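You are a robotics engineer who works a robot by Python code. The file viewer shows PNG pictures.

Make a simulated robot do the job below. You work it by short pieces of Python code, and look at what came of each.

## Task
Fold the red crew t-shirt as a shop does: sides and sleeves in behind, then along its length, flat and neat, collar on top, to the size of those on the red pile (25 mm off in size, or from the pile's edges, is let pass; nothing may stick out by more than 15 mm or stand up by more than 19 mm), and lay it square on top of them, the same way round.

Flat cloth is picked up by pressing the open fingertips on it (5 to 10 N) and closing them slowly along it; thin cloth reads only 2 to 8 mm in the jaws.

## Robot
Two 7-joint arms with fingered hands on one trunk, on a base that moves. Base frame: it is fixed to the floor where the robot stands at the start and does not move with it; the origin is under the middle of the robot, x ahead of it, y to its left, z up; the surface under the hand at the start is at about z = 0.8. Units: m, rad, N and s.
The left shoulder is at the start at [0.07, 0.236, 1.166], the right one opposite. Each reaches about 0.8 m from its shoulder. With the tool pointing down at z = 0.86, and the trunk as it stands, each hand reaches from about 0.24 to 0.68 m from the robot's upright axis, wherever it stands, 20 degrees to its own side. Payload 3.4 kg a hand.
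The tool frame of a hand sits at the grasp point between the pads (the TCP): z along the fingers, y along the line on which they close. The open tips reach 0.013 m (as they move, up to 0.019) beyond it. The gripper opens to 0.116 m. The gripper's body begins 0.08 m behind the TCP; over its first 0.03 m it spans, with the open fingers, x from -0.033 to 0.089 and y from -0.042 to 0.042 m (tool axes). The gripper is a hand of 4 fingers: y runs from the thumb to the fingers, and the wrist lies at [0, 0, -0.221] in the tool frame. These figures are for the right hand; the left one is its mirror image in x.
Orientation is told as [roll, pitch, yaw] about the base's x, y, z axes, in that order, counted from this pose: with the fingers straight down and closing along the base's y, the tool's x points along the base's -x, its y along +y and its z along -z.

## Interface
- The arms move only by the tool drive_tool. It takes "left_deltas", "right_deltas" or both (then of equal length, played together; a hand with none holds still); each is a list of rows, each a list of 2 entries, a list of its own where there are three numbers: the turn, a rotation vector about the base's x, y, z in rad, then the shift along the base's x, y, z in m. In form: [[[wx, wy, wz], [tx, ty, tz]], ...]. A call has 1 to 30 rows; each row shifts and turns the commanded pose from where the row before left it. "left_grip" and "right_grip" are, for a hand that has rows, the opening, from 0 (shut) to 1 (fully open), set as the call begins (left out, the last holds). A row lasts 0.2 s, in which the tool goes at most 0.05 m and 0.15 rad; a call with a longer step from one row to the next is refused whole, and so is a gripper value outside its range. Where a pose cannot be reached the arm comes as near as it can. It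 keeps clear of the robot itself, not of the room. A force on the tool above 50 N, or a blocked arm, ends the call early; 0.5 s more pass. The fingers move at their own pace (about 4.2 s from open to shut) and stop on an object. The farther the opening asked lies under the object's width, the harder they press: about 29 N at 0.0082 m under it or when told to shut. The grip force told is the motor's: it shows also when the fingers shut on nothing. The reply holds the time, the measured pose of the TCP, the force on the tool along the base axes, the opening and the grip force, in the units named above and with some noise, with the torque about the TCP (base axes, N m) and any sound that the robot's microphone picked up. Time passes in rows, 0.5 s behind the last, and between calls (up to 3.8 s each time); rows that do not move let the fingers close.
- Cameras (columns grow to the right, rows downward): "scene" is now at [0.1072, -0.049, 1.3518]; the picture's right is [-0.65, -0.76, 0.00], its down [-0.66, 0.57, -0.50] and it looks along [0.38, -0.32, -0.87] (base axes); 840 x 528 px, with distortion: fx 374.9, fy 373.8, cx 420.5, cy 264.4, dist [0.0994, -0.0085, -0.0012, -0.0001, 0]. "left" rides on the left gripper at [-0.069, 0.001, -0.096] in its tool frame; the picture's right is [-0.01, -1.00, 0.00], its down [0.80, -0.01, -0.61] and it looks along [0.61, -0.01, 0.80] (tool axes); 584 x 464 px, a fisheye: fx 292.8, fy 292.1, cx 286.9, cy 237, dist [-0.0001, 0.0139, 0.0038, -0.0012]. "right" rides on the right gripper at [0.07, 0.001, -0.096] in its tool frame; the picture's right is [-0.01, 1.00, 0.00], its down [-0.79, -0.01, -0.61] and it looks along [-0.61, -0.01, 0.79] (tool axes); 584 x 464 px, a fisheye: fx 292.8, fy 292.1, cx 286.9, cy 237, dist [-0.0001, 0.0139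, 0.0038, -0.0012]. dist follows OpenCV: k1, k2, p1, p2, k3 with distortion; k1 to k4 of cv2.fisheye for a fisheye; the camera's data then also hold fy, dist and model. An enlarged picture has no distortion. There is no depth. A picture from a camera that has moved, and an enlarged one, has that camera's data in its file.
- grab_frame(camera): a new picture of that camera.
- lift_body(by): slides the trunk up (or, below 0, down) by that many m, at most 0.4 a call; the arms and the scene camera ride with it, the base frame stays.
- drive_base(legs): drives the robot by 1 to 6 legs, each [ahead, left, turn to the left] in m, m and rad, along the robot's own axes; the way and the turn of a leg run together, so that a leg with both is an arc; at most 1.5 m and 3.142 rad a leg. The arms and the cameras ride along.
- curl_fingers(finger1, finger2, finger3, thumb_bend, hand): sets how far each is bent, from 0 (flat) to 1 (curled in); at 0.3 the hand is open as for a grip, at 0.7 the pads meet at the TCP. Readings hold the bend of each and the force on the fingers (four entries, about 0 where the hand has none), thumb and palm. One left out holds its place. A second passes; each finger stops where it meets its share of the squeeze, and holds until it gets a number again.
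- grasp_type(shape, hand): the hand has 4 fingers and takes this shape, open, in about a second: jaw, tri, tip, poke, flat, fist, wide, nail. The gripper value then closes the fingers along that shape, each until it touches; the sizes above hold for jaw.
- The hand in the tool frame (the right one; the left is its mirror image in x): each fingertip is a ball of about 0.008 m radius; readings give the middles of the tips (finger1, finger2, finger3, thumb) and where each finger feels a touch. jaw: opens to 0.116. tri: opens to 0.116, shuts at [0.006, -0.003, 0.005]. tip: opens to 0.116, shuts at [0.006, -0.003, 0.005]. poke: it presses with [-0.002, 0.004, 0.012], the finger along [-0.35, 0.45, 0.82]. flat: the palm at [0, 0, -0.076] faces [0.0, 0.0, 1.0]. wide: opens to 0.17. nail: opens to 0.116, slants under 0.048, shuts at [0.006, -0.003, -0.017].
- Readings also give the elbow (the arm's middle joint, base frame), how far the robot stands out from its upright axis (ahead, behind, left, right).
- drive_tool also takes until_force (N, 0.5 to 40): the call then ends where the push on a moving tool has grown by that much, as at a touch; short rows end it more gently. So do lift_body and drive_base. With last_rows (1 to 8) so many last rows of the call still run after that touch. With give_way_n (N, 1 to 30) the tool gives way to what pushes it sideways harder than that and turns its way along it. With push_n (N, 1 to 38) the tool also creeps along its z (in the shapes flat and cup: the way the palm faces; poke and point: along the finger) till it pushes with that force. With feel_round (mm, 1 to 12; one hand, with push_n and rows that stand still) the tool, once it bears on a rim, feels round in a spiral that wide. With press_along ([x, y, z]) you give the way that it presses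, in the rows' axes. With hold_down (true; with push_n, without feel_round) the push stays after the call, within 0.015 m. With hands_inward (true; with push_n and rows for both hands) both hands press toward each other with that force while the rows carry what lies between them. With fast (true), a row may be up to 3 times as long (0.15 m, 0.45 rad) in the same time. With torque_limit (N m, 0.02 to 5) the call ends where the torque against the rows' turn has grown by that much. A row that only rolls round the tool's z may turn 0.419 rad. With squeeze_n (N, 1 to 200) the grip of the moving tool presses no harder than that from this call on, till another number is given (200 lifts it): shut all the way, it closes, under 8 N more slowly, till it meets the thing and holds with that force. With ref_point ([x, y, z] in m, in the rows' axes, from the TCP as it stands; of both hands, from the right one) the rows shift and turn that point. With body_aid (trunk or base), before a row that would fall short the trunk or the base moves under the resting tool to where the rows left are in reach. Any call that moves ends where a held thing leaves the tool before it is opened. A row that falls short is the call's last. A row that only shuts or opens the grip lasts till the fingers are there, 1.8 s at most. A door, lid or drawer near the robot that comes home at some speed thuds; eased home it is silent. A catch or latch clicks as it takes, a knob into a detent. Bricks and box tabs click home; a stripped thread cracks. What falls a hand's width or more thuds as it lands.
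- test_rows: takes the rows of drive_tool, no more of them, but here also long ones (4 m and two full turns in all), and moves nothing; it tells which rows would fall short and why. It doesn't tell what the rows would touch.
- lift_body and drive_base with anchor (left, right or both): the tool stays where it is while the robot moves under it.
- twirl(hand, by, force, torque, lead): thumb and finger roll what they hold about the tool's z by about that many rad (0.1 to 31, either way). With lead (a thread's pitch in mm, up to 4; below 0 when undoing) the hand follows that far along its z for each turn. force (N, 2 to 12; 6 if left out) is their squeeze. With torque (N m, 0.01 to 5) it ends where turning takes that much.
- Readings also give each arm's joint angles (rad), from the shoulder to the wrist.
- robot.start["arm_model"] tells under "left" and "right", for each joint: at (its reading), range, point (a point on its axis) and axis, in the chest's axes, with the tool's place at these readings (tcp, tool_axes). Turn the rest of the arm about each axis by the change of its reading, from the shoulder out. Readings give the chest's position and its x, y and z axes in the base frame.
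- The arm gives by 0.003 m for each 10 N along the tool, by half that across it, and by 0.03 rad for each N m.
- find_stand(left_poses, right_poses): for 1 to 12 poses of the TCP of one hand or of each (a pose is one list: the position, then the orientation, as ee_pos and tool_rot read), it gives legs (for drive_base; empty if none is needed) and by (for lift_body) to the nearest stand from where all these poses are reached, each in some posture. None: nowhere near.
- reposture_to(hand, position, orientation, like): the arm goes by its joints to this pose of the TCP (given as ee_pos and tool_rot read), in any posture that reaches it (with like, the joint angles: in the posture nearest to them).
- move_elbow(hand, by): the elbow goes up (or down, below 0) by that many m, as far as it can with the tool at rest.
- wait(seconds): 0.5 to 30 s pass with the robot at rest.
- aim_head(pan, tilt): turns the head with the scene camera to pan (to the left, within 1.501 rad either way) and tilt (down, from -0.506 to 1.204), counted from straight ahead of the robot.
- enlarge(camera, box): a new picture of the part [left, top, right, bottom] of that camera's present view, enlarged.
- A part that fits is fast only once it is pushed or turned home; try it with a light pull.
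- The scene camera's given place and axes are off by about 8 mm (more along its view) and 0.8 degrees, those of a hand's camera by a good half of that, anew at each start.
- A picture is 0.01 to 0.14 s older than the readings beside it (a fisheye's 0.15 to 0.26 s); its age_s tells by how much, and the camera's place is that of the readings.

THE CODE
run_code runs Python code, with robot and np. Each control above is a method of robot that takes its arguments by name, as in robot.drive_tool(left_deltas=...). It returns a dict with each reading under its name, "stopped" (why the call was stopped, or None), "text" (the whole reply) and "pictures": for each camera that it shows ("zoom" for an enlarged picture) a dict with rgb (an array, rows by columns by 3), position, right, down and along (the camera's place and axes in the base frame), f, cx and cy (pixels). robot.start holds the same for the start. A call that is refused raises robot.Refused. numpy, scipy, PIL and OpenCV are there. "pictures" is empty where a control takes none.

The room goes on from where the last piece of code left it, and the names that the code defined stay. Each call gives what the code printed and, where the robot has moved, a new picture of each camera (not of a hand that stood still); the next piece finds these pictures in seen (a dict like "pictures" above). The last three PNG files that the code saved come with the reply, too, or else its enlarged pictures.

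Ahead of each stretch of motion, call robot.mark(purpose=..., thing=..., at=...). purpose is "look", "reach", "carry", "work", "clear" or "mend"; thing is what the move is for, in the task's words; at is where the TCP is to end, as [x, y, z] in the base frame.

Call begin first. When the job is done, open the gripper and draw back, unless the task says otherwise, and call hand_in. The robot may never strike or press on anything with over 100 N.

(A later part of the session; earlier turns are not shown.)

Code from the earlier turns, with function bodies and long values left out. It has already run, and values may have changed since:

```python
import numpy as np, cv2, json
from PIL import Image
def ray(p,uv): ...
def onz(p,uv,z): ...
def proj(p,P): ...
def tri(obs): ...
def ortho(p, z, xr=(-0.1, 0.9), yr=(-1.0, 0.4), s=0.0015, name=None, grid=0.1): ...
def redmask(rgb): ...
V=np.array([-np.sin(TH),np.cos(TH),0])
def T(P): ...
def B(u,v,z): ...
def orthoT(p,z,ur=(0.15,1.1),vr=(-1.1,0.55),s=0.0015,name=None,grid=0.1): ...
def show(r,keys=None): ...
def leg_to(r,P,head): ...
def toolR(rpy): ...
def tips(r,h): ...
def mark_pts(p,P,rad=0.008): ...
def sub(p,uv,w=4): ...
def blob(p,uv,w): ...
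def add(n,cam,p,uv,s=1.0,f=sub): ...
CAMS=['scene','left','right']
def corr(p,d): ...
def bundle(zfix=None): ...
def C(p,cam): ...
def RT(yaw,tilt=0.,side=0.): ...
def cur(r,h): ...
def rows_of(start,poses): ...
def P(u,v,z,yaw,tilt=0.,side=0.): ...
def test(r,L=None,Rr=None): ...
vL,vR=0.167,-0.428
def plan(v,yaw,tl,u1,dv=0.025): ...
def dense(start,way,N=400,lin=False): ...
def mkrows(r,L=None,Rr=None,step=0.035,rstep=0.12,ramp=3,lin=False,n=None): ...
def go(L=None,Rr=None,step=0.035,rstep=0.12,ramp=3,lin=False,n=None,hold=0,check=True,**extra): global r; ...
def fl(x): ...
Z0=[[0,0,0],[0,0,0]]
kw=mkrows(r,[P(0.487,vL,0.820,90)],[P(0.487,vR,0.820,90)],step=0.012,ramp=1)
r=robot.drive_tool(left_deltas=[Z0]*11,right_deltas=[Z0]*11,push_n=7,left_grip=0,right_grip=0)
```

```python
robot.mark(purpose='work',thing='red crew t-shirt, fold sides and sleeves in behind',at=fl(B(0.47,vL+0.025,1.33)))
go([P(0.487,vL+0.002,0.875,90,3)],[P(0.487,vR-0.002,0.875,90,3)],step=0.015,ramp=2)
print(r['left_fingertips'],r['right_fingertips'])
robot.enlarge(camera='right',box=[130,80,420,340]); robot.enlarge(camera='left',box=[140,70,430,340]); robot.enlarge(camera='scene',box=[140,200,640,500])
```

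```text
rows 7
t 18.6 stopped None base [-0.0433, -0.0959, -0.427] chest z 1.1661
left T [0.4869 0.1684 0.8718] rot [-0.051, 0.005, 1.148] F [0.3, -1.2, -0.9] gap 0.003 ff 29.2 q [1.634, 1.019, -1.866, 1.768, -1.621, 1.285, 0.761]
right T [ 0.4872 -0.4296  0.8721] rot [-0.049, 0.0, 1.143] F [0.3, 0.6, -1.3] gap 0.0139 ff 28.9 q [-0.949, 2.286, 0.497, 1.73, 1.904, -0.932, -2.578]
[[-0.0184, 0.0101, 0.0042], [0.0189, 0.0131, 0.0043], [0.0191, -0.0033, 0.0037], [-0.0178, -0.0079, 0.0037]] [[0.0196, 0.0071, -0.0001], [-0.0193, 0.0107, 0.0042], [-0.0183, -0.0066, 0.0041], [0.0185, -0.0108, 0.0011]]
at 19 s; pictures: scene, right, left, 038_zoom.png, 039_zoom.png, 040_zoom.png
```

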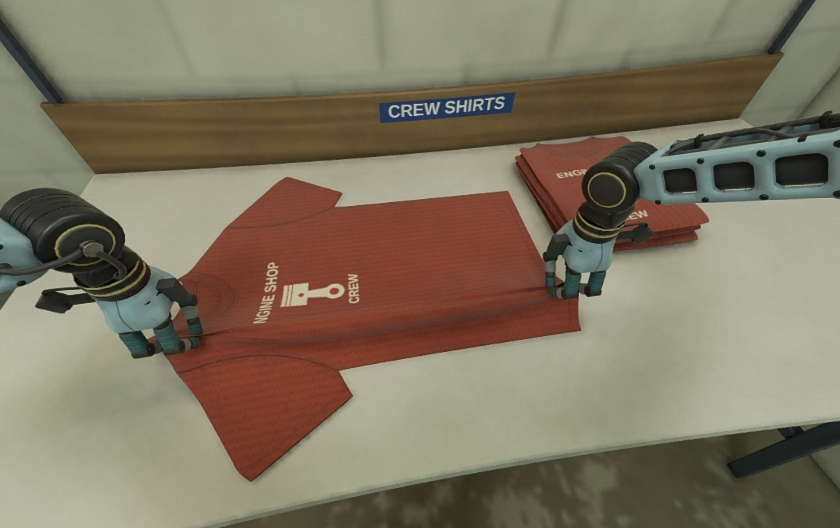

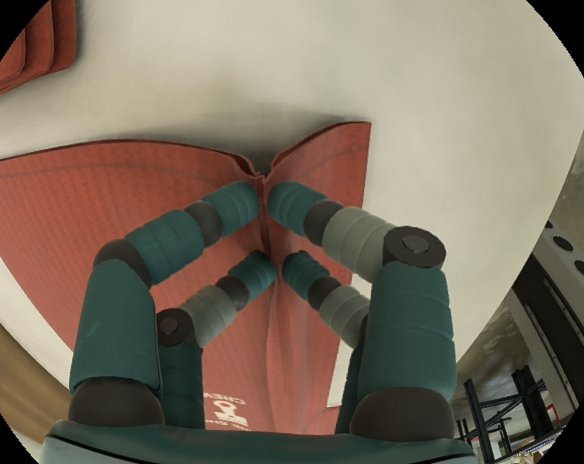

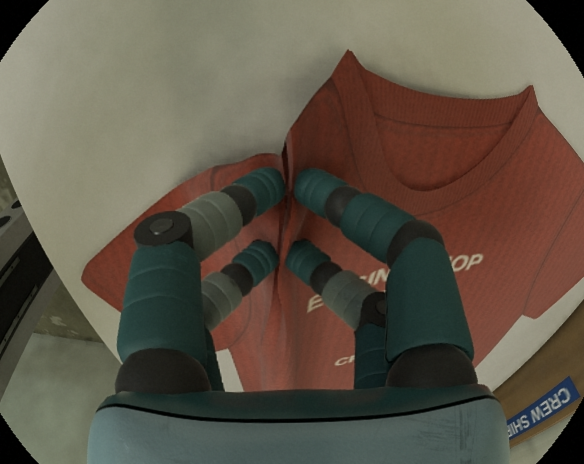

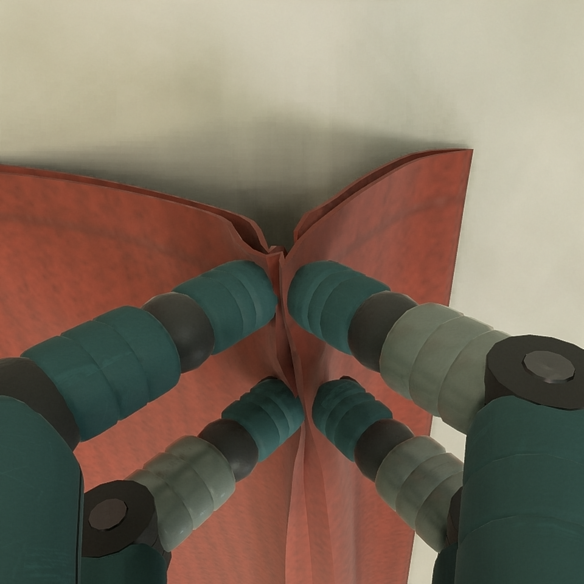

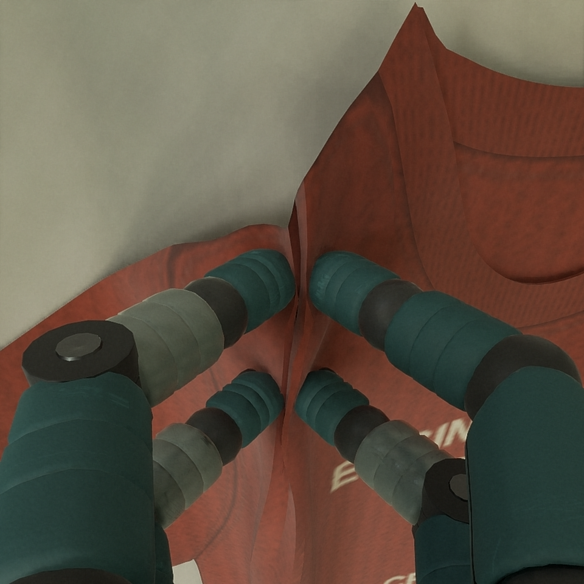

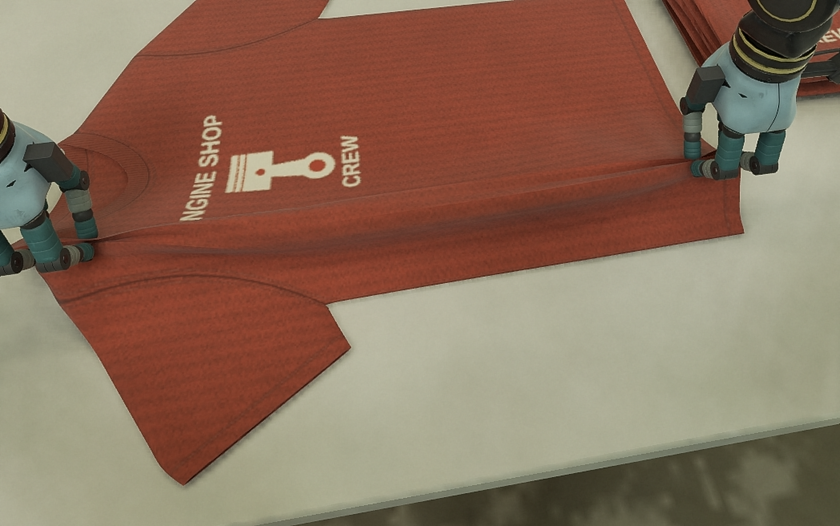

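```python
vL2,vR2=vL+0.027,vR+0.021
def plan2(v0,v,u1,t1,t2,t3):
    return [P(0.487,(v0+v)/2,1.1,90,t1*0.6),P(u1+0.02,v,1.335,90,t1),P(u1+0.15,v,1.2,90,(t1+t2)/2),P(u1+0.30,v,1.06,90,t2),P(u1+0.14,v,0.94,90,(t2+t3)/2),P(u1,v,0.815,90,t3),P(u1-0.03,v,0.87,90,t3)]
for a in [(0.42,35,35,25),(0.40,35,35,25),(0.38,35,35,20),(0.40,25,25,25)]:
    print(a); test(r,plan2(vL,vL2,*a),plan2(vR,vR2,*a))
```

```text
(0.42, 35, 35, 25)
every row is in reach
left fingertips at the last pose, as now bent (base frame): [[0.437, 0.036, 0.861], [0.419, 0.003, 0.861], [0.433, -0.003, 0.868], [0.451, 0.029, 0.87]]
right fingertips at the last pose, as now bent (base frame): [[0.173, -0.547, 0.867], [0.187, -0.511, 0.862], [0.201, -0.518, 0.869], [0.189, -0.553, 0.874]]
(0.4, 35, 35, 25)
every row is in reach
left fingertips at the last pose, as now bent (base frame): [[0.419, 0.044, 0.861], [0.4, 0.011, 0.861], [0.414, 0.005, 0.868], [0.433, 0.037, 0.87]]
right fingertips at the last pose, as now bent (base frame): [[0.155, -0.539, 0.867], [0.169, -0.503, 0.862], [0.183, -0.51, 0.869], [0.17, -0.545, 0.874]]
(0.38, 35, 35, 20)
left hand would fall short: row 7 (row 7: joint 4 at its end (1 is at the shoulder); short by 0.006 m and 0.0 rad; the last pose is in reach with the trunk moved by 0.05 m; with body_aid the robot looks for a place from which the rows are in reach)
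right hand would fall short: row 7 (row 7: joint 4 at its end (1 is at the shoulder); short by 0.006 m and 0.0 rad; the last pose is in reach with the trunk moved by 0.05 m; with body_aid the robot looks for a place from which the rows are in reach)
left fingertips at the last pose, as now bent (base frame): [[0.4, 0.053, 0.862], [0.381, 0.02, 0.862], [0.396, 0.013, 0.868], [0.415, 0.045, 0.869]]
right fingertips at the last pose, as now bent (base frame): [[0.136, -0.53, 0.868], [0.15, -0.495, 0.862], [0.164, -0.501, 0.868], [0.152, -0.536, 0.873]]
(0.4, 25, 25, 25)
right hand would fall short: row 4 (row 4: joint 1, 2 at its end (1 is at the shoulder); short by 0.011 m and 0.0 rad; another posture of the arm reaches the last pose; with body_aid the robot looks for a place from which the rows are in reach)
left fingertips at the last pose, as now bent (base frame): [[0.419, 0.044, 0.861], [0.4, 0.011, 0.861], [0.414, 0.005, 0.868], [0.433, 0.037, 0.87]]
right fingertips at the last pose, as now bent (base frame): [[0.155, -0.539, 0.867], [0.169, -0.503, 0.862], [0.183, -0.51, 0.869], [0.17, -0.545, 0.874]]
at 19 s; pictures: scene
```

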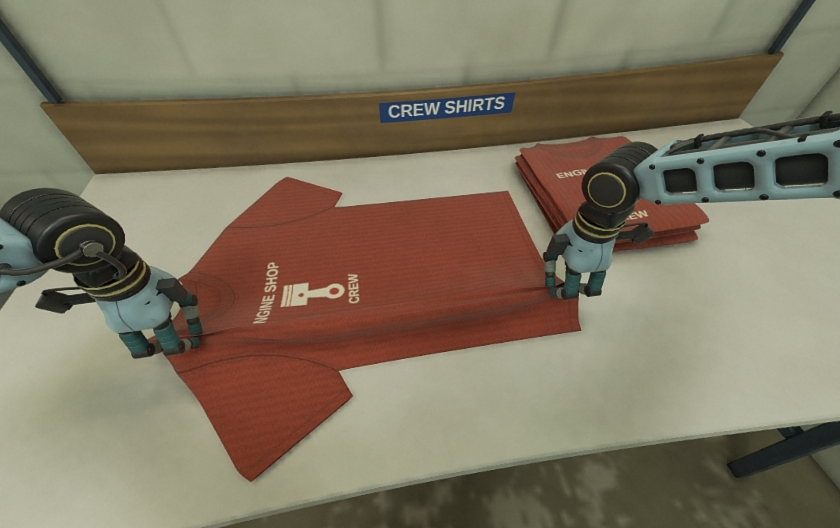

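```python
go([P(0.48,(vL+vL2)/2+0.001,1.1,90,20),P(0.43,vL2,1.335,90,35)],[P(0.48,(vR+vR2)/2-0.001,1.1,90,20),P(0.43,vR2,1.335,90,35)],step=0.028,ramp=4,hold=3)
print(r['left_mean force'],r['right_mean force'],r['left_elbow'],r['right_elbow'])
```

```text
rows 24
t 23.6 stopped None base [-0.0433, -0.0959, -0.427] chest z 1.1663
left T [0.4302 0.1938 1.3352] rot [-0.609, 0.002, 1.145] F [-1.8, -2.1, -1.4] gap 0.0033 ff 28.8 q [2.423, 1.047, -1.398, 1.698, -1.393, 1.93, 0.695]
right T [ 0.4299 -0.4073  1.3345] rot [-0.611, 0.005, 1.145] F [1.3, 2.4, -1.7] gap 0.0132 ff 28.9 q [0.017, 2.227, 0.782, 1.703, 2.101, -1.571, -2.587]
[-1.97, -1.67, -1.23] [1.43, 2.27, -1.51] [0.303, 0.25, 1.291] [-0.146, -0.534, 1.35]
at 24 s; pictures: scene, right, left
```

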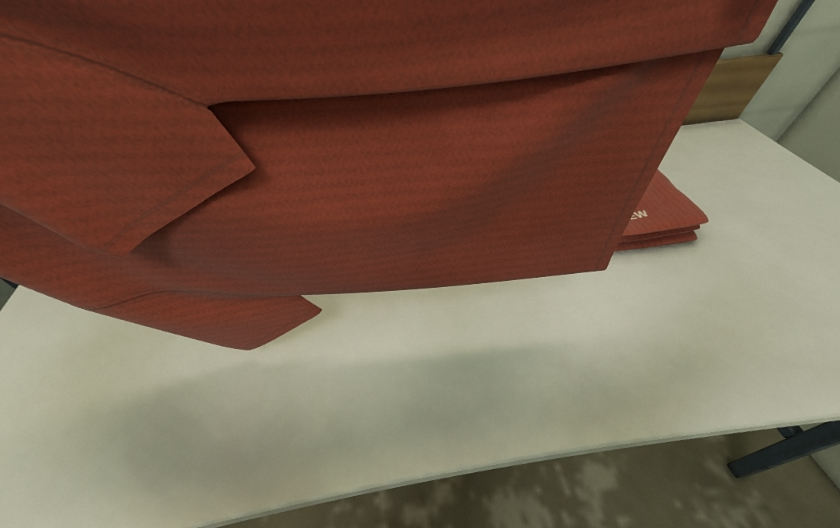

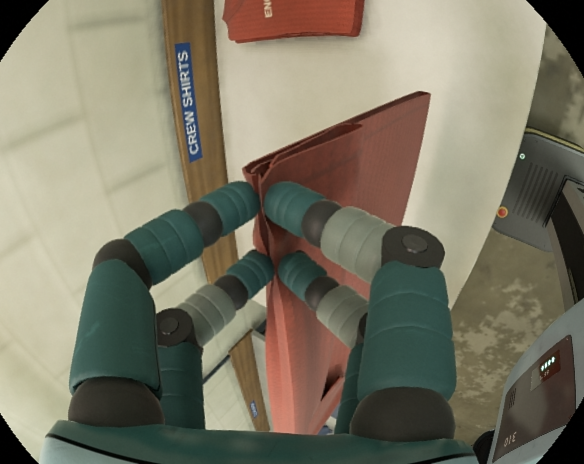

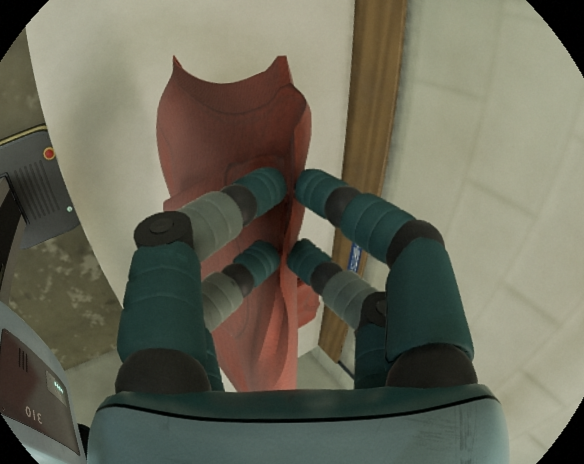

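```python
S3={k:C(v,k) for k,v in seen.items()}
def tr(S,**o):
    x,e=tri([(S[k],uv) for k,uv in o.items()]); return T(x),e
def onv(p,uv,v):
    d=ray(p,uv)[0]; o=np.array(p['position']); return T(o+d*(v-o@V)/(d@V))
print('hem far',tr(S3,scene=(607,269),right=(430,93)))
print('hem near',tr(S3,scene=(755,42),right=(361,124)))
print('far sleeve low',tr(S3,scene=(322,310),left=(319,304)))
print('tip',onv(S3['scene'],(248,350),0.095),'low',onv(S3['scene'],(322,310),-0.04),'armpit',onv(S3['scene'],(302,296),-0.02),'sh far',onv(S3['scene'],(90,310),0.21))
print('flap armpit',onv(S3['scene'],(208,105),-0.02),'flap low',onv(S3['scene'],(256,168),-0.04),'flap tip',onv(S3['scene'],(125,254),0.095))
print('collar',onv(S3['left'],(174,56),0.27),onv(S3['left'],(282,56),0.27))
robot.enlarge(camera='left',box=[130,30,370,400]); robot.enlarge(camera='right',box=[220,60,460,440]); robot.enlarge(camera='scene',box=[0,150,420,400])
```

```text
hem far (array([ 0.4303, -0.4356,  0.9776]), [0.0013, 0.0013])
hem near (array([ 0.4283, -0.4388,  1.2511]), [0.0013, 0.0013])
far sleeve low (array([ 0.4504, -0.0551,  1.1587]), [0.1318, 0.1318])
tip [0.4808 0.095  0.8118] low [ 0.4639 -0.04    0.9175] armpit [ 0.4656 -0.02    0.9535] sh far [0.4621 0.21   0.9814]
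flap armpit [ 0.4296 -0.02    1.2345] flap low [ 0.4137 -0.04    1.191 ] flap tip [0.4155 0.095  1.1093]
collar [0.3094 0.27   1.6599] [0.3333 0.27   1.4746]
at 28 s; pictures: 050_zoom.png, 051_zoom.png, 052_zoom.png
```

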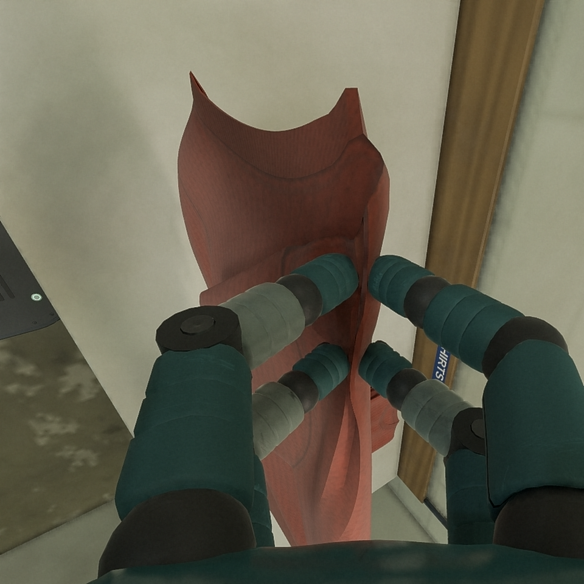

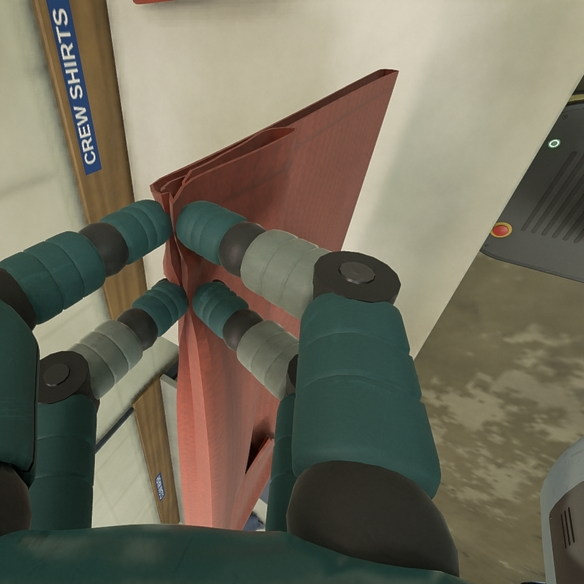

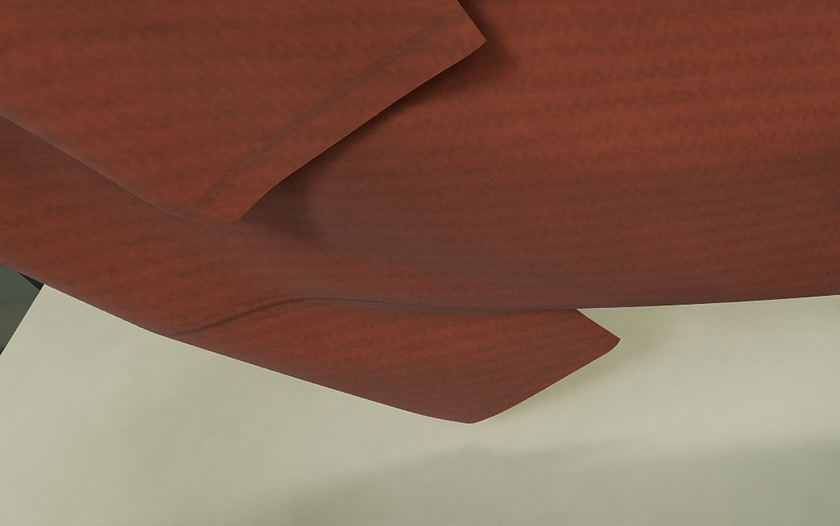

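```python
S3={k:C(robot.grab_frame(camera=k)['pictures'][k],k) for k in CAMS}
def epi(pa,uvs,pb,zs,name,k=2):
    im=cv2.resize(pb['rgb'],None,fx=k,fy=k,interpolation=cv2.INTER_CUBIC)
    for j,uv in enumerate(uvs):
        for z in zs[j]:
            X_=onz(pa,uv,z); q=(proj(pb,X_)[0]+0.5)*k
            if np.isfinite(q).all():
                cv2.circle(im,(int(q[0]),int(q[1])),2,[(255,255,0),(0,255,255),(0,0,255),(0,255,0)][j%4],-1); cv2.putText(im,'%.2f'%z,(int(q[0])+3,int(q[1])),0,0.3,(255,255,255),1)
            print(j,z,T(X_[0]))
    Image.fromarray(im).save(name)
epi(S3['scene'],[(248,350),(322,310),(90,310)],S3['left'],[[0.8,0.83,0.86,0.89],[0.86,0.89,0.92,0.95],[0.96,1.0,1.04]],'a.png')
Image.fromarray(S3['scene']['rgb']).save('b.png')
```

```text
0 0.8 [0.4882 0.0998 0.8   ]
0 0.83 [0.4696 0.0879 0.83  ]
0 0.86 [0.451  0.0761 0.86  ]
0 0.89 [0.4325 0.0642 0.89  ]
1 0.86 [ 0.5057 -0.0289  0.86  ]
1 0.89 [ 0.4839 -0.0346  0.89  ]
1 0.92 [ 0.4621 -0.0404  0.92  ]
1 0.95 [ 0.4404 -0.0461  0.95  ]
2 0.96 [0.4802 0.2286 0.96  ]
2 1.0 [0.4466 0.1941 1.    ]
2 1.04 [0.4129 0.1596 1.04  ]
at 32 s; pictures: a.png, b.png
```

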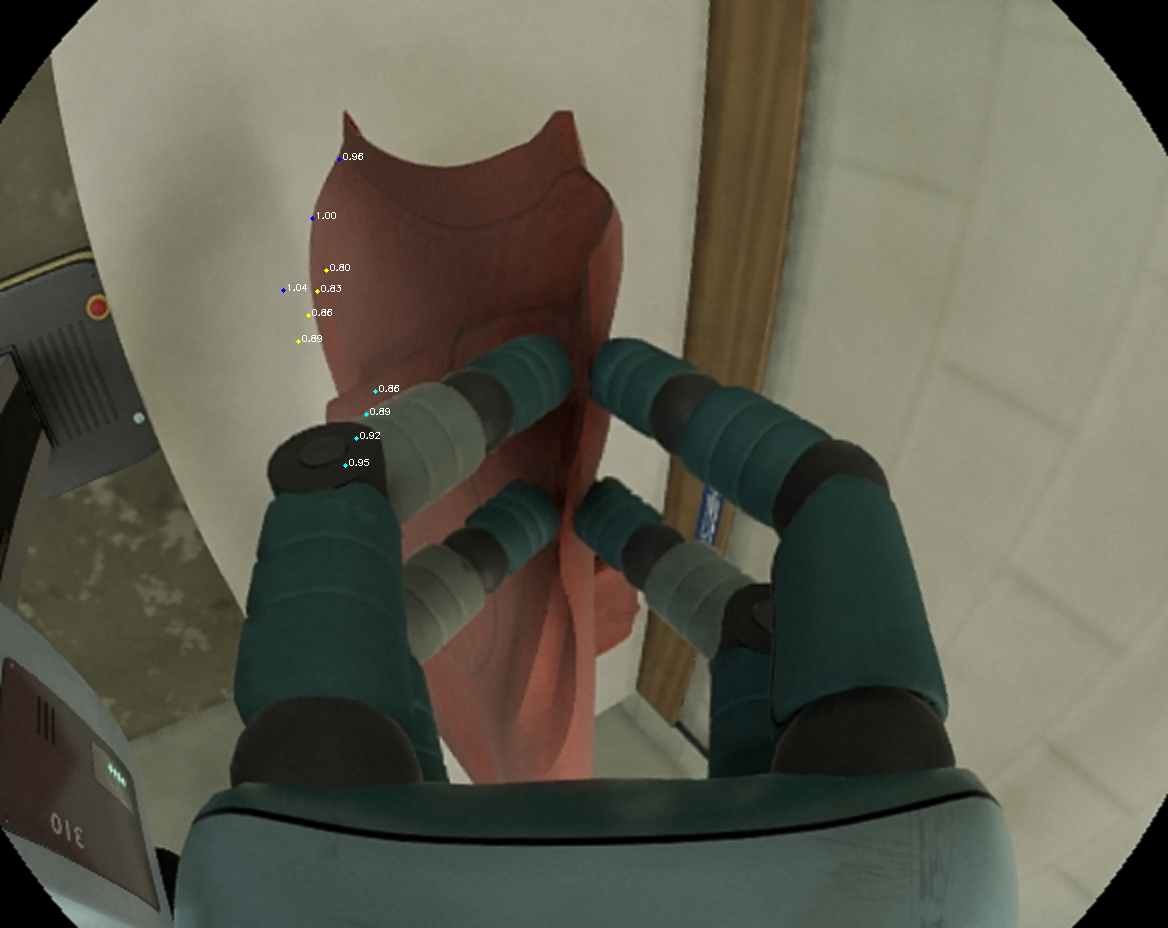

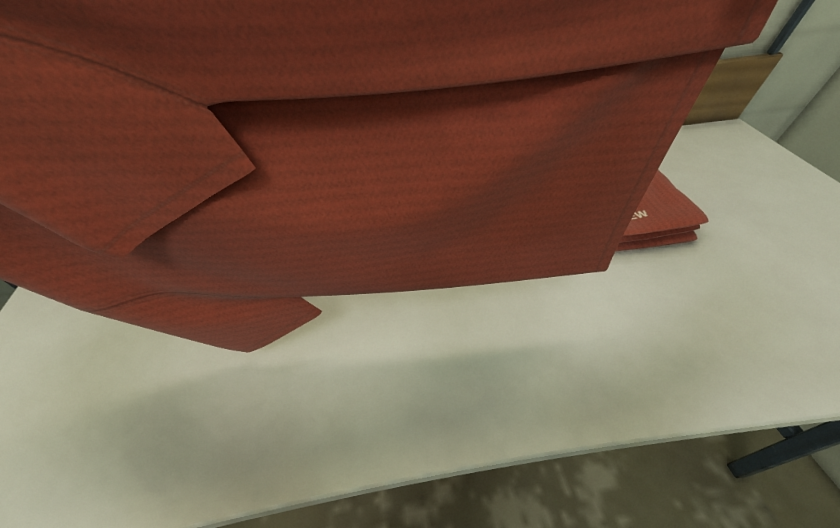

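```python
def pl(v): return [P(0.49,v,1.29,90,36),P(0.62,v,1.17,90,40),P(0.74,v,1.055,90,44)]
def pl2(v): return [P(0.6,v,0.94,90,35),P(0.48,v,0.815,90,25),P(0.44,v,0.815,90,25)]
t=test(r,pl(vL2)+pl2(vL2),pl(vR2)+pl2(vR2))
if 'fall short' not in t['text']:
    robot.mark(purpose='work',thing='red crew t-shirt, fold sides and sleeves in behind',at=fl(B(0.74,vL2,1.055)))
    go(pl(vL2),pl(vR2),step=0.022,ramp=3,hold=2)
```

```text
every row is in reach
left fingertips at the last pose, as now bent (base frame): [[0.482, 0.016, 0.806], [0.464, -0.017, 0.807], [0.479, -0.024, 0.813], [0.496, 0.008, 0.815]]
right fingertips at the last pose, as now bent (base frame): [[0.219, -0.567, 0.813], [0.234, -0.532, 0.807], [0.248, -0.539, 0.814], [0.235, -0.574, 0.818]]
rows 25
t 40.9 stopped None base [-0.0433, -0.0959, -0.427] chest z 1.1668
left T [0.7397 0.1945 1.0548] rot [-0.766, -0.002, 1.145] F [-2.7, -1.3, -0.2] gap 0.0033 ff 28.9 q [1.714, 0.721, -1.653, 1.133, -1.833, 0.932, 0.518]
right T [ 0.7406 -0.4073  1.0547] rot [-0.766, -0.003, 1.143] F [2.1, 2.8, -1.3] gap 0.0132 ff 29.0 q [-1.061, 2.562, 0.775, 1.124, 1.822, -0.635, -2.625]
at 41 s; pictures: scene, right, left
```

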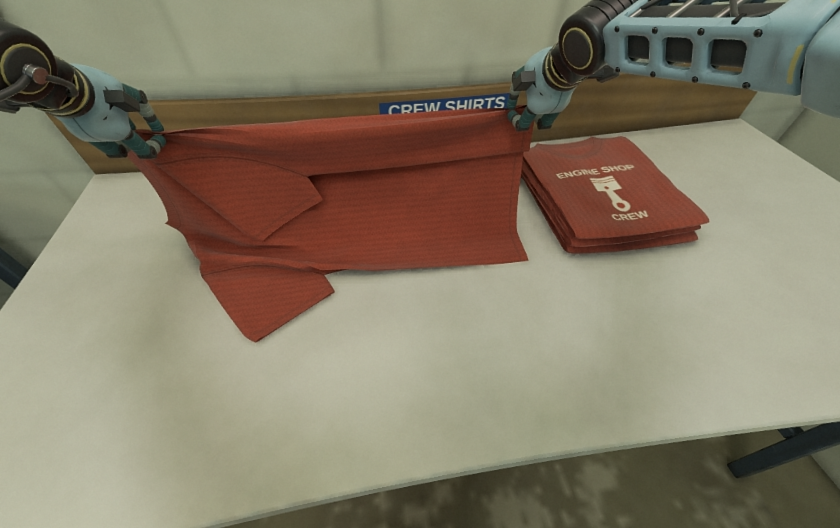

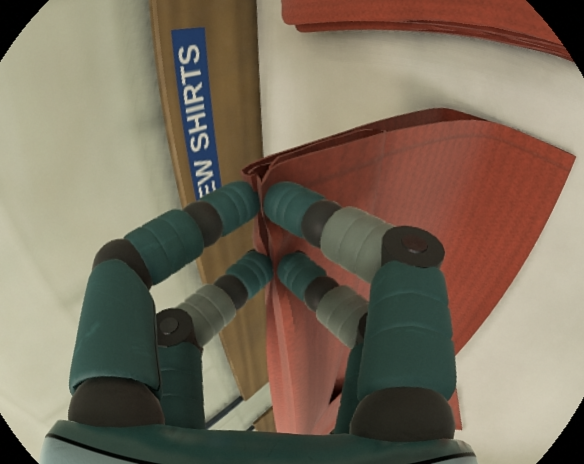

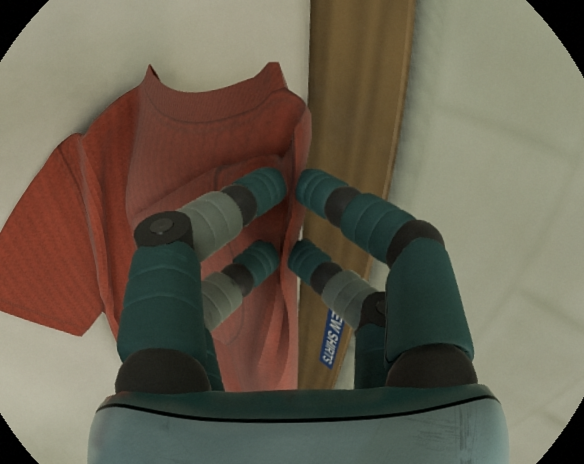

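```python
def grab(): return {k:C(robot.grab_frame(camera=k)['pictures'][k],k) for k in CAMS}
S4=grab()
zz=C(robot.enlarge(camera='scene',box=[130,110,550,360])['pictures']['zoom'],'scene')
Image.fromarray(zz['rgb']).save('a.png')
orthoT(zz,0.803,ur=(0.42,0.95),vr=(-0.55,0.35),s=0.001,grid=0.05,name='b.png')
z2=robot.enlarge(camera='left',box=[0,50,300,400])['pictures']['zoom']; Image.fromarray(z2['rgb']).save('c.png')
print('hem',tr(S4,scene=(528,261),right=(576,156)),'low',tr(S4,scene=(334,292),left=(81,335)),'sh',tr(S4,scene=(201,273),left=(72,135)),'collar',tr(S4,scene=(165,223),left=(150,66)))
```

```text
hem (array([ 0.6066, -0.4301,  0.801 ]), [0.0002, 0.0002]) low (array([ 0.5873, -0.04  ,  0.8023]), [0.0006, 0.0006]) sh (array([0.6843, 0.21  , 0.7926]), [0.0031, 0.0031]) collar (array([0.7619, 0.2614, 0.8589]), [0.0018, 0.0018])
at 46 s; pictures: a.png, b.png, c.png
```

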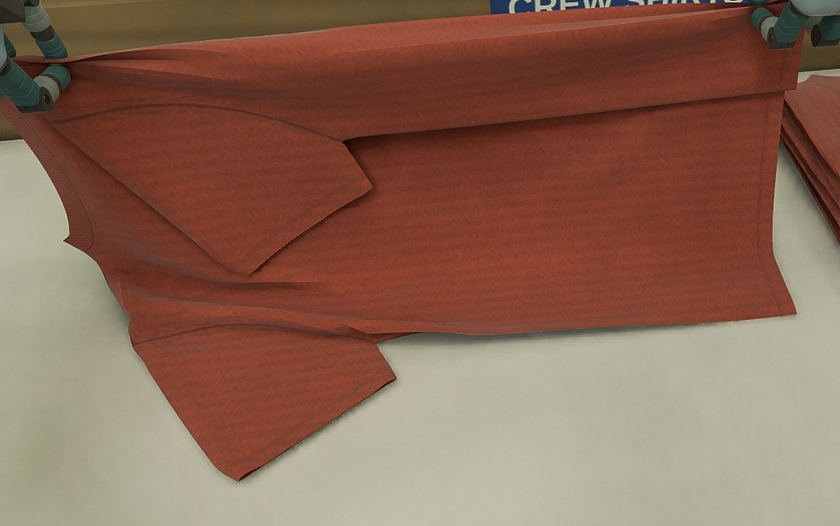

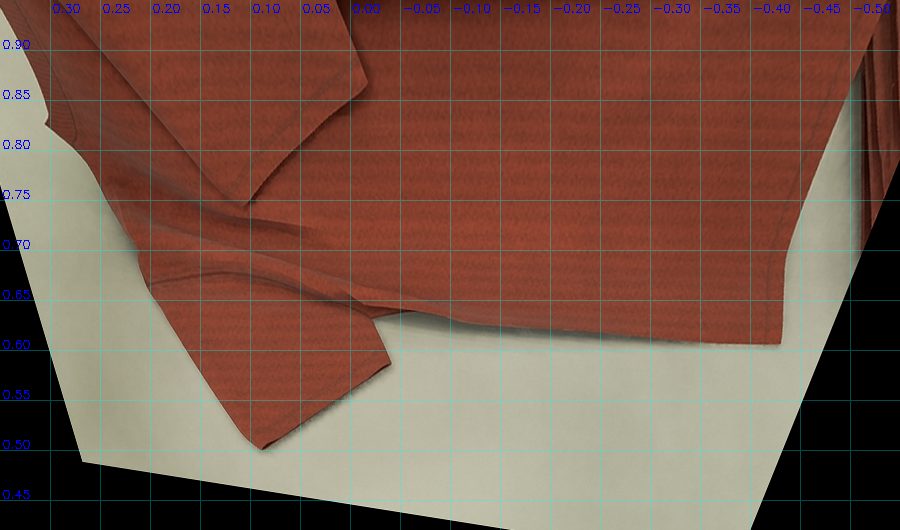

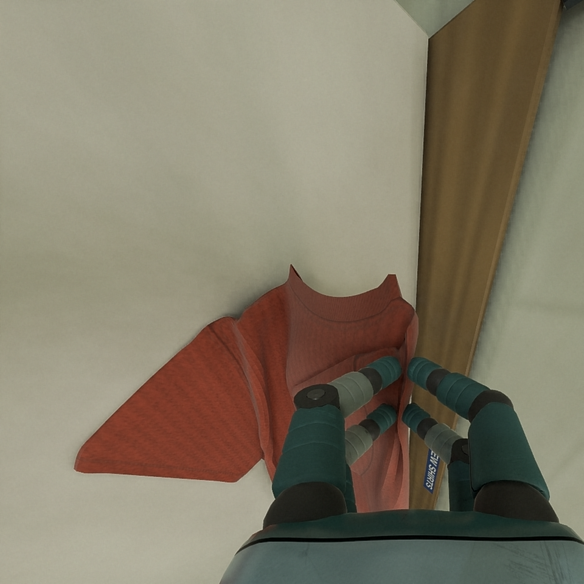

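```python
robot.mark(purpose='work',thing='red crew t-shirt, draw the far side flat',at=fl(B(0.81,vL2,1.055)))
r=robot.drive_base(legs=[[0.07,0,0]]); show(r)
S5=grab()
zz=C(robot.enlarge(camera='scene',box=[120,110,560,400])['pictures']['zoom'],'scene')
Image.fromarray(zz['rgb']).save('a.png')
orthoT(zz,0.803,ur=(0.42,0.95),vr=(-0.55,0.35),s=0.001,grid=0.05,name='b.png')
```

```text
t 47.8 stopped None base [0.018, -0.1263, -0.429] chest z 1.1668
left T [0.8078 0.1933 1.0557] rot [-0.768, 0.0, 1.143] F [-2.1, -1.9, -0.4] gap 0.0033 ff 28.9 q [1.714, 0.719, -1.653, 1.129, -1.831, 0.932, 0.517]
right T [ 0.8071 -0.409   1.0557] rot [-0.768, -0.004, 1.141] F [2.2, 3.3, -1.7] gap 0.0132 ff 29.0 q [-1.059, 2.562, 0.775, 1.126, 1.82, -0.635, -2.625]
at 48 s; pictures: scene, right, left, a.png, b.png
```

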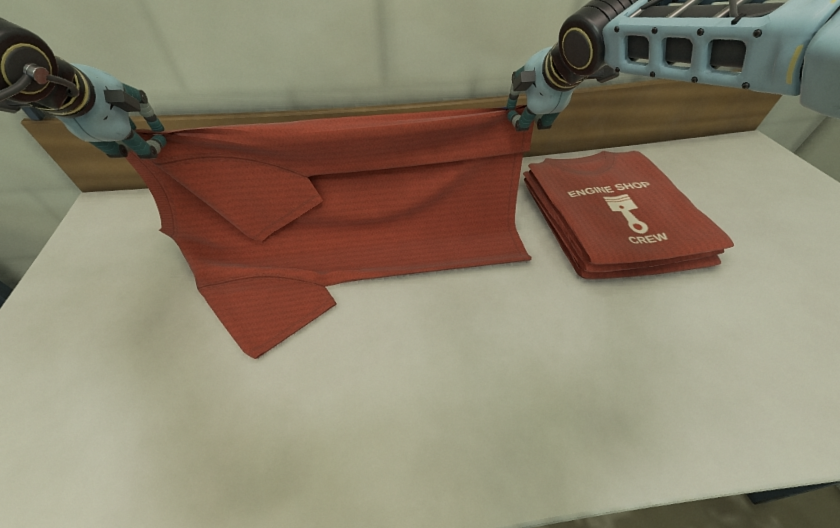

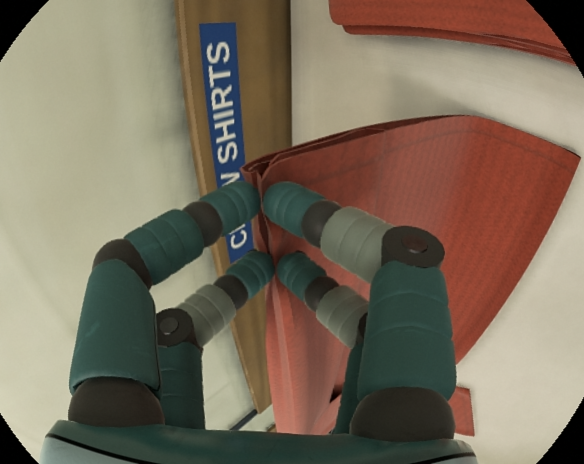

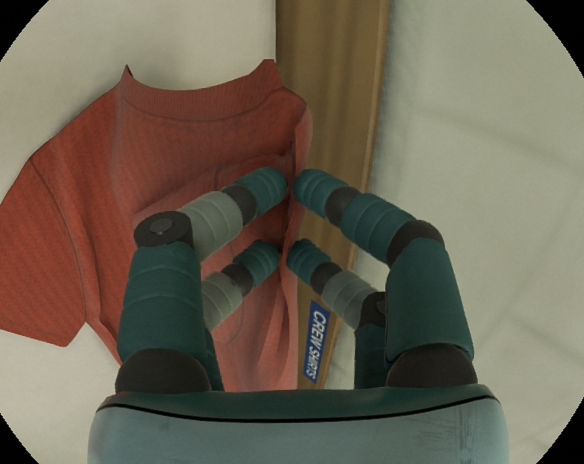

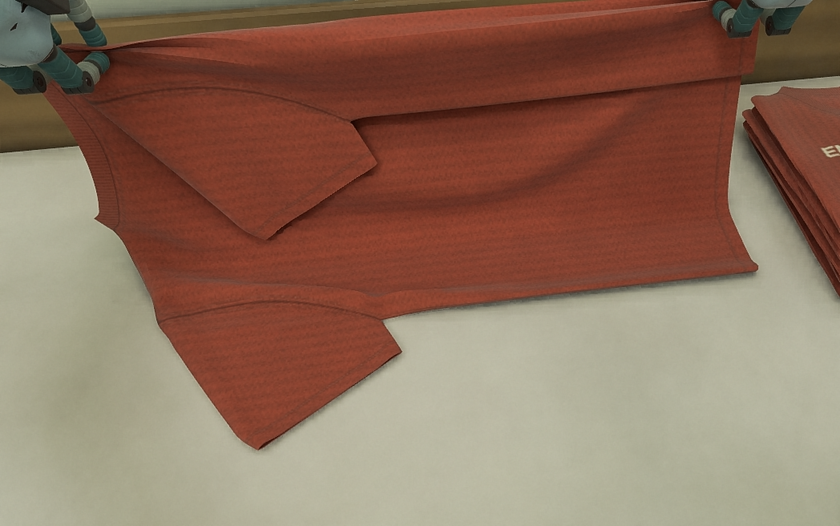

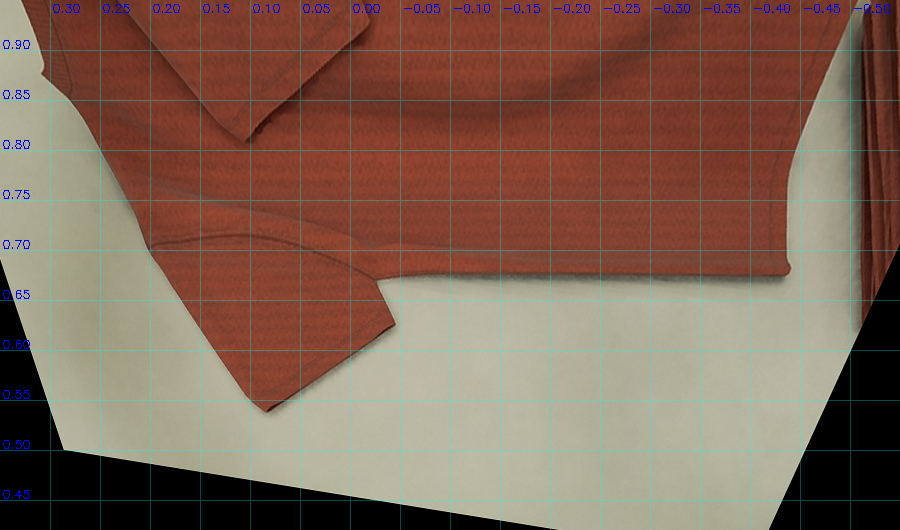

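```python
vL3,vR3=0.193,-0.407
robot.mark(purpose='work',thing='red crew t-shirt, fold sides and sleeves in behind',at=fl(B(0.525,vL3,0.82)))
def pl(v): return [P(0.775,v,1.045,90,42),P(0.70,v,0.972,90,37),P(0.625,v,0.90,90,31)]
def pl2(v): return [P(0.55,v,0.835,90,25),P(0.51,v,0.815,90,25)]
t=test(r,pl(vL3)+pl2(vL3),pl(vR3)+pl2(vR3))
go(pl(vL3),pl(vR3),step=0.018,ramp=3,hold=1)
```

```text
every row is in reach
left fingertips at the last pose, as now bent (base frame): [[0.546, -0.015, 0.806], [0.527, -0.048, 0.806], [0.542, -0.055, 0.813], [0.56, -0.023, 0.814]]
right fingertips at the last pose, as now bent (base frame): [[0.283, -0.596, 0.813], [0.298, -0.561, 0.808], [0.312, -0.568, 0.813], [0.299, -0.602, 0.817]]
rows 18
t 51.9 stopped None base [0.018, -0.1263, -0.429] chest z 1.1671
left T [0.6257 0.1929 0.8994] rot [-0.545, 0.0, 1.147] F [-0.9, -1.4, 0.3] gap 0.0033 ff 29.3 q [1.573, 1.171, -1.813, 1.901, -2.091, 0.97, 0.927]
right T [ 0.6256 -0.4068  0.8997] rot [-0.548, -0.004, 1.141] F [1.7, 1.6, -0.9] gap 0.0132 ff 28.2 q [-0.869, 2.3, 0.414, 1.897, 1.225, -0.559, -1.955]
at 52 s; pictures: scene, right, left
```

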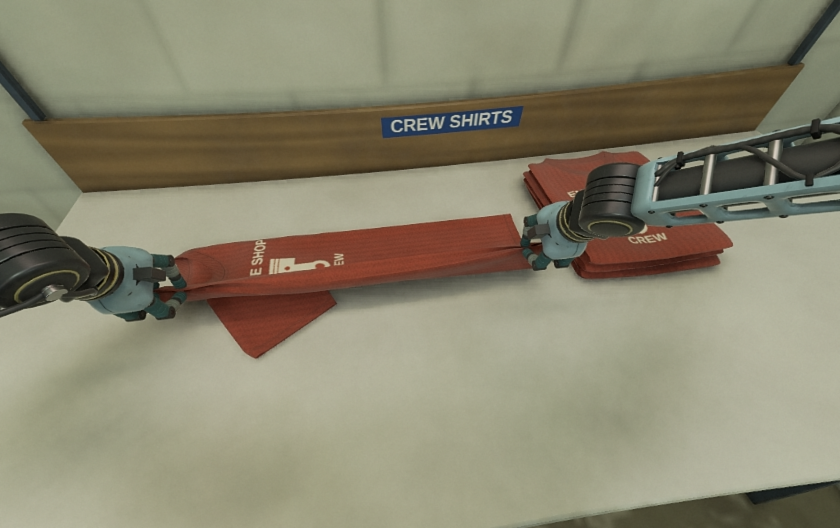

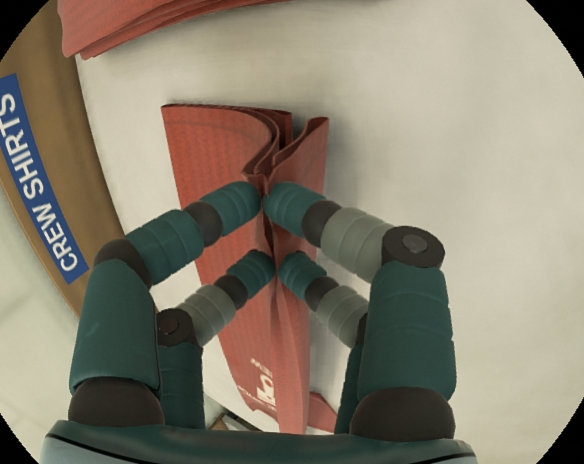

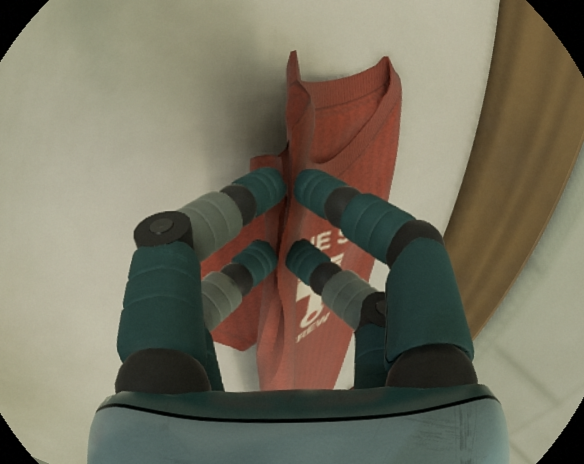

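```python
S6=grab()
zz=C(robot.enlarge(camera='scene',box=[130,170,570,400])['pictures']['zoom'],'scene')
a=orthoT(zz,0.808,ur=(0.45,0.9),vr=(-0.55,0.35),s=0.001,grid=0.05,name='a.png')
z2=C(robot.enlarge(camera='right',box=[150,70,370,260])['pictures']['zoom'],'right'); Image.fromarray(z2['rgb']).save('b.png')
z3=C(robot.enlarge(camera='left',box=[180,30,430,400])['pictures']['zoom'],'left'); Image.fromarray(z3['rgb']).save('c.png')
print('fold2 hem',tr(S6,scene=(511,214),right=(162,106)))
print(T(onz(S6['right'],[(162,106),(175,180),(200,280),(292,114)],0.806)))
print('flap1 corner',onv(S6['right'],(328,119),-0.438))
print(T(onz(S6['left'],[(402,90),(397,180),(380,270),(388,57)],0.808)))
```

```text
fold2 hem (array([ 0.8037, -0.4361,  0.8143]), [0.0007, 0.0007])
[[ 0.8144 -0.4338  0.806 ]
 [ 0.8162 -0.3522  0.806 ]
 [ 0.818  -0.2008  0.806 ]
 [ 0.6709 -0.4336  0.806 ]]
flap1 corner [ 0.6376 -0.438   0.8226]
[[ 0.8086  0.2332  0.808 ]
 [ 0.8265  0.1318  0.808 ]
 [ 0.8388 -0.0121  0.808 ]
 [ 0.7829  0.2634  0.808 ]]
at 54 s; pictures: a.png, b.png, c.png
```

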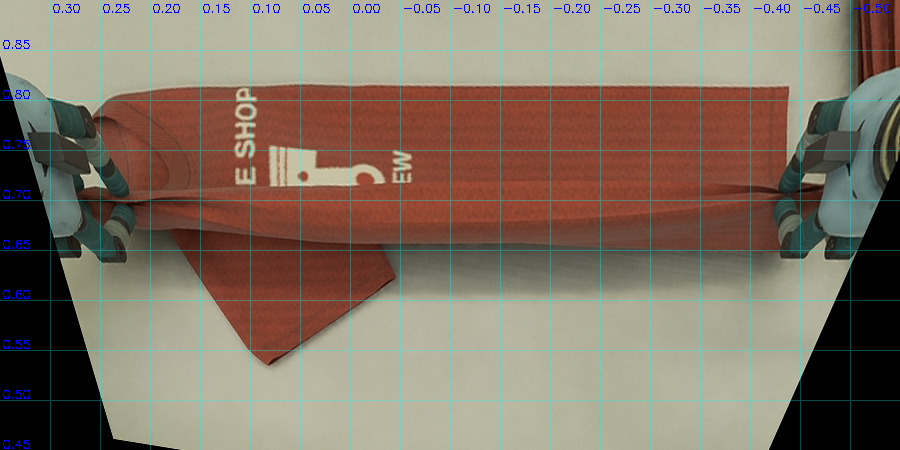

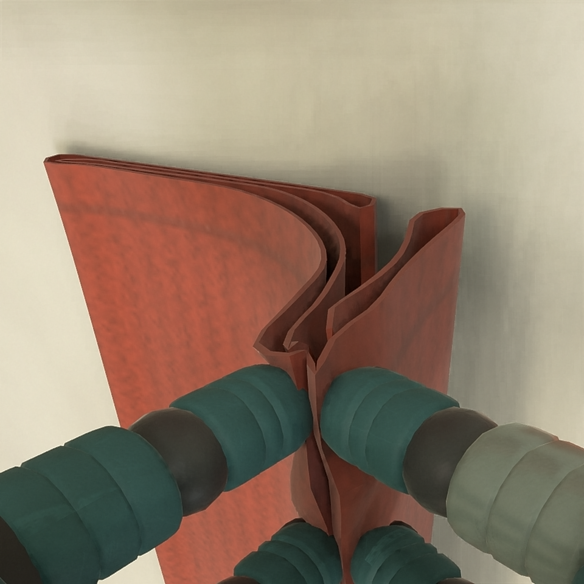

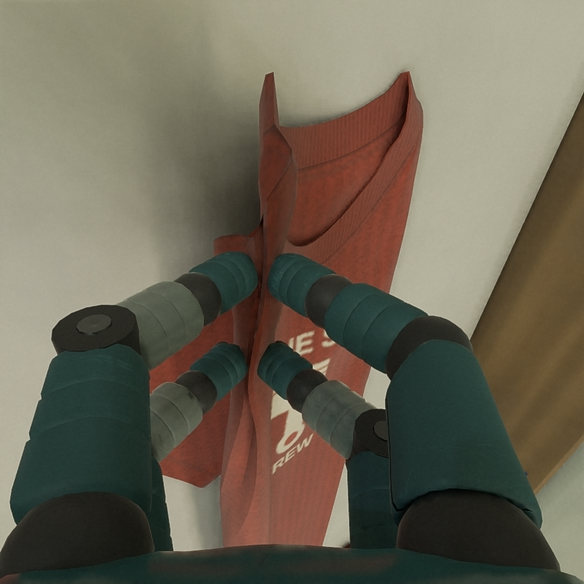

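```python
def prof(p,uvs,v):
    Q=np.array([onv(p,uv,v) for uv in uvs]); L=np.linalg.norm(np.diff(Q,axis=0),axis=1).sum(); print(np.round(Q[:,[0,2]],3).tolist(),'len',round(L,3)); return Q
prof(S5['right'],[(262,176),(244,169),(300,149),(350,132),(400,122),(440,116),(470,116),(500,124),(540,139),(580,156)],-0.438)
prof(S4['right'],[(262,176),(244,169),(300,147),(350,130),(400,115),(440,108),(470,115),(500,124),(540,140),(576,156)],-0.436)
prof(z2,[(305,362),(255,347),(290,315),(322,278),(322,245),(290,212),(240,192),(150,170),(46,159)],-0.437)
prof(z2,[(50,157),(200,172),(375,199)],-0.435)
prof(z2,[(315,365),(332,335),(380,298),(420,252),(465,212)],-0.438)
Image.fromarray(S5['right']['rgb']).resize((1168,928),Image.BICUBIC).save('a.png')
```

```text
[[0.81, 1.057], [0.819, 1.057], [0.818, 1.027], [0.817, 0.989], [0.81, 0.941], [0.799, 0.883], [0.782, 0.84], [0.755, 0.83], [0.716, 0.832], [0.677, 0.833]] len 0.338
[[0.743, 1.056], [0.753, 1.057], [0.753, 1.025], [0.753, 0.984], [0.752, 0.918], [0.744, 0.841], [0.716, 0.831], [0.687, 0.827], [0.648, 0.834], [0.614, 0.838]] len 0.359
[[0.626, 0.907], [0.635, 0.906], [0.638, 0.893], [0.644, 0.876], [0.656, 0.858], [0.679, 0.839], [0.704, 0.828], [0.75, 0.818], [0.797, 0.821]] len 0.214
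[[0.81, 0.811], [0.741, 0.805], [0.671, 0.81]] len 0.139
[[0.622, 0.908], [0.626, 0.899], [0.628, 0.882], [0.633, 0.856], [0.638, 0.823]] len 0.087
at 54 s; pictures: a.png
```

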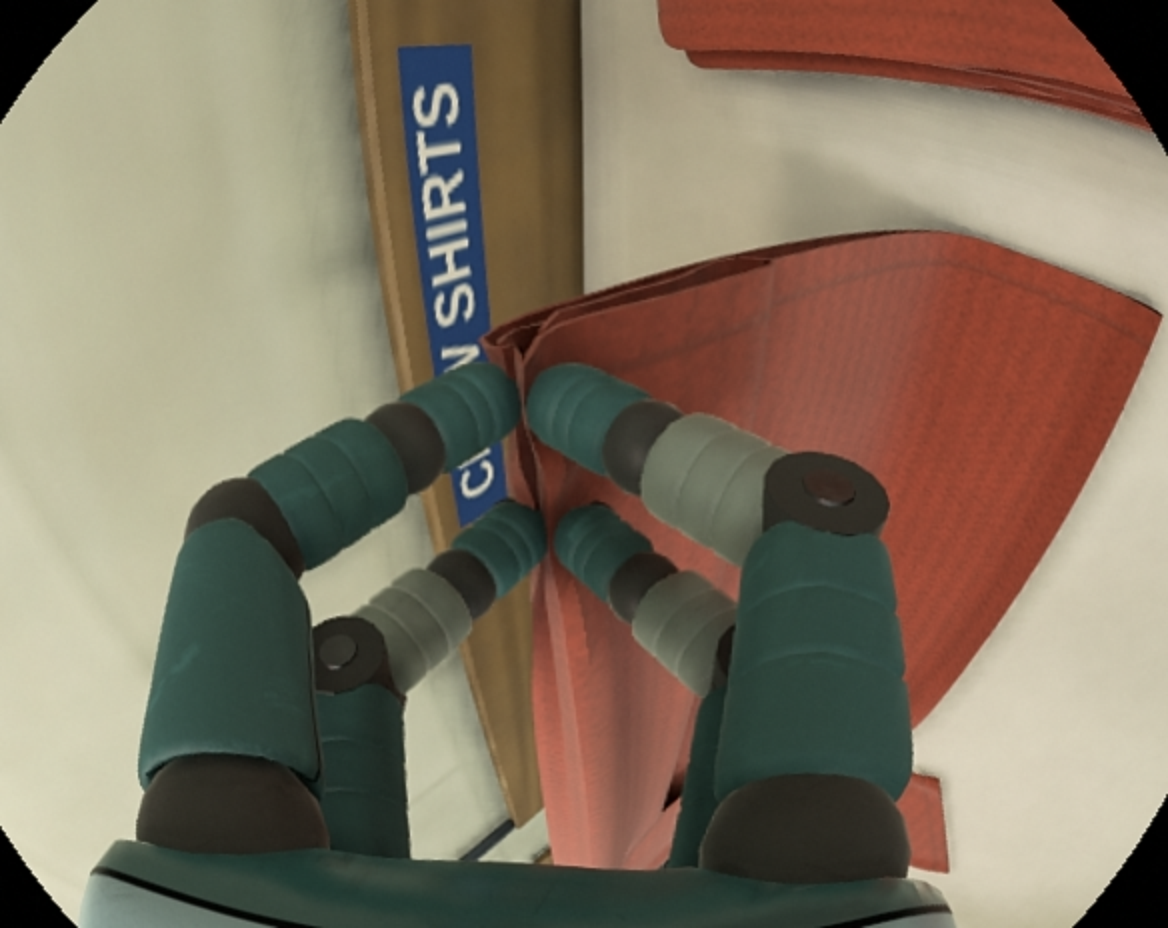

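```python
go([P(0.555,vL3,0.865,90,27)],[P(0.555,vR3,0.865,90,27)],step=0.012,ramp=2,hold=2)
S7=grab()
zz=C(robot.enlarge(camera='scene',box=[120,170,580,420])['pictures']['zoom'],'scene')
a=orthoT(zz,0.808,ur=(0.45,0.9),vr=(-0.55,0.35),s=0.001,grid=0.05,name='a.png')
z2=C(robot.enlarge(camera='right',box=[110,70,370,260])['pictures']['zoom'],'right'); Image.fromarray(z2['rgb']).save('b.png')
```

```text
rows 11
t 56.6 stopped None base [0.018, -0.1263, -0.429] chest z 1.1661
left T [0.5552 0.1933 0.8648] rot [-0.468, -0.003, 1.143] F [-1.4, -1.5, -0.3] gap 0.0033 ff 29.1 q [1.504, 1.311, -1.841, 2.105, -2.168, 1.002, 0.995]
right T [ 0.555  -0.4069  0.8639] rot [-0.464, 0.002, 1.147] F [1.7, 1.6, -1.0] gap 0.0132 ff 29.4 q [-0.829, 2.183, 0.323, 2.096, 1.065, -0.632, -1.854]
at 57 s; pictures: scene, right, left, a.png, b.png
```

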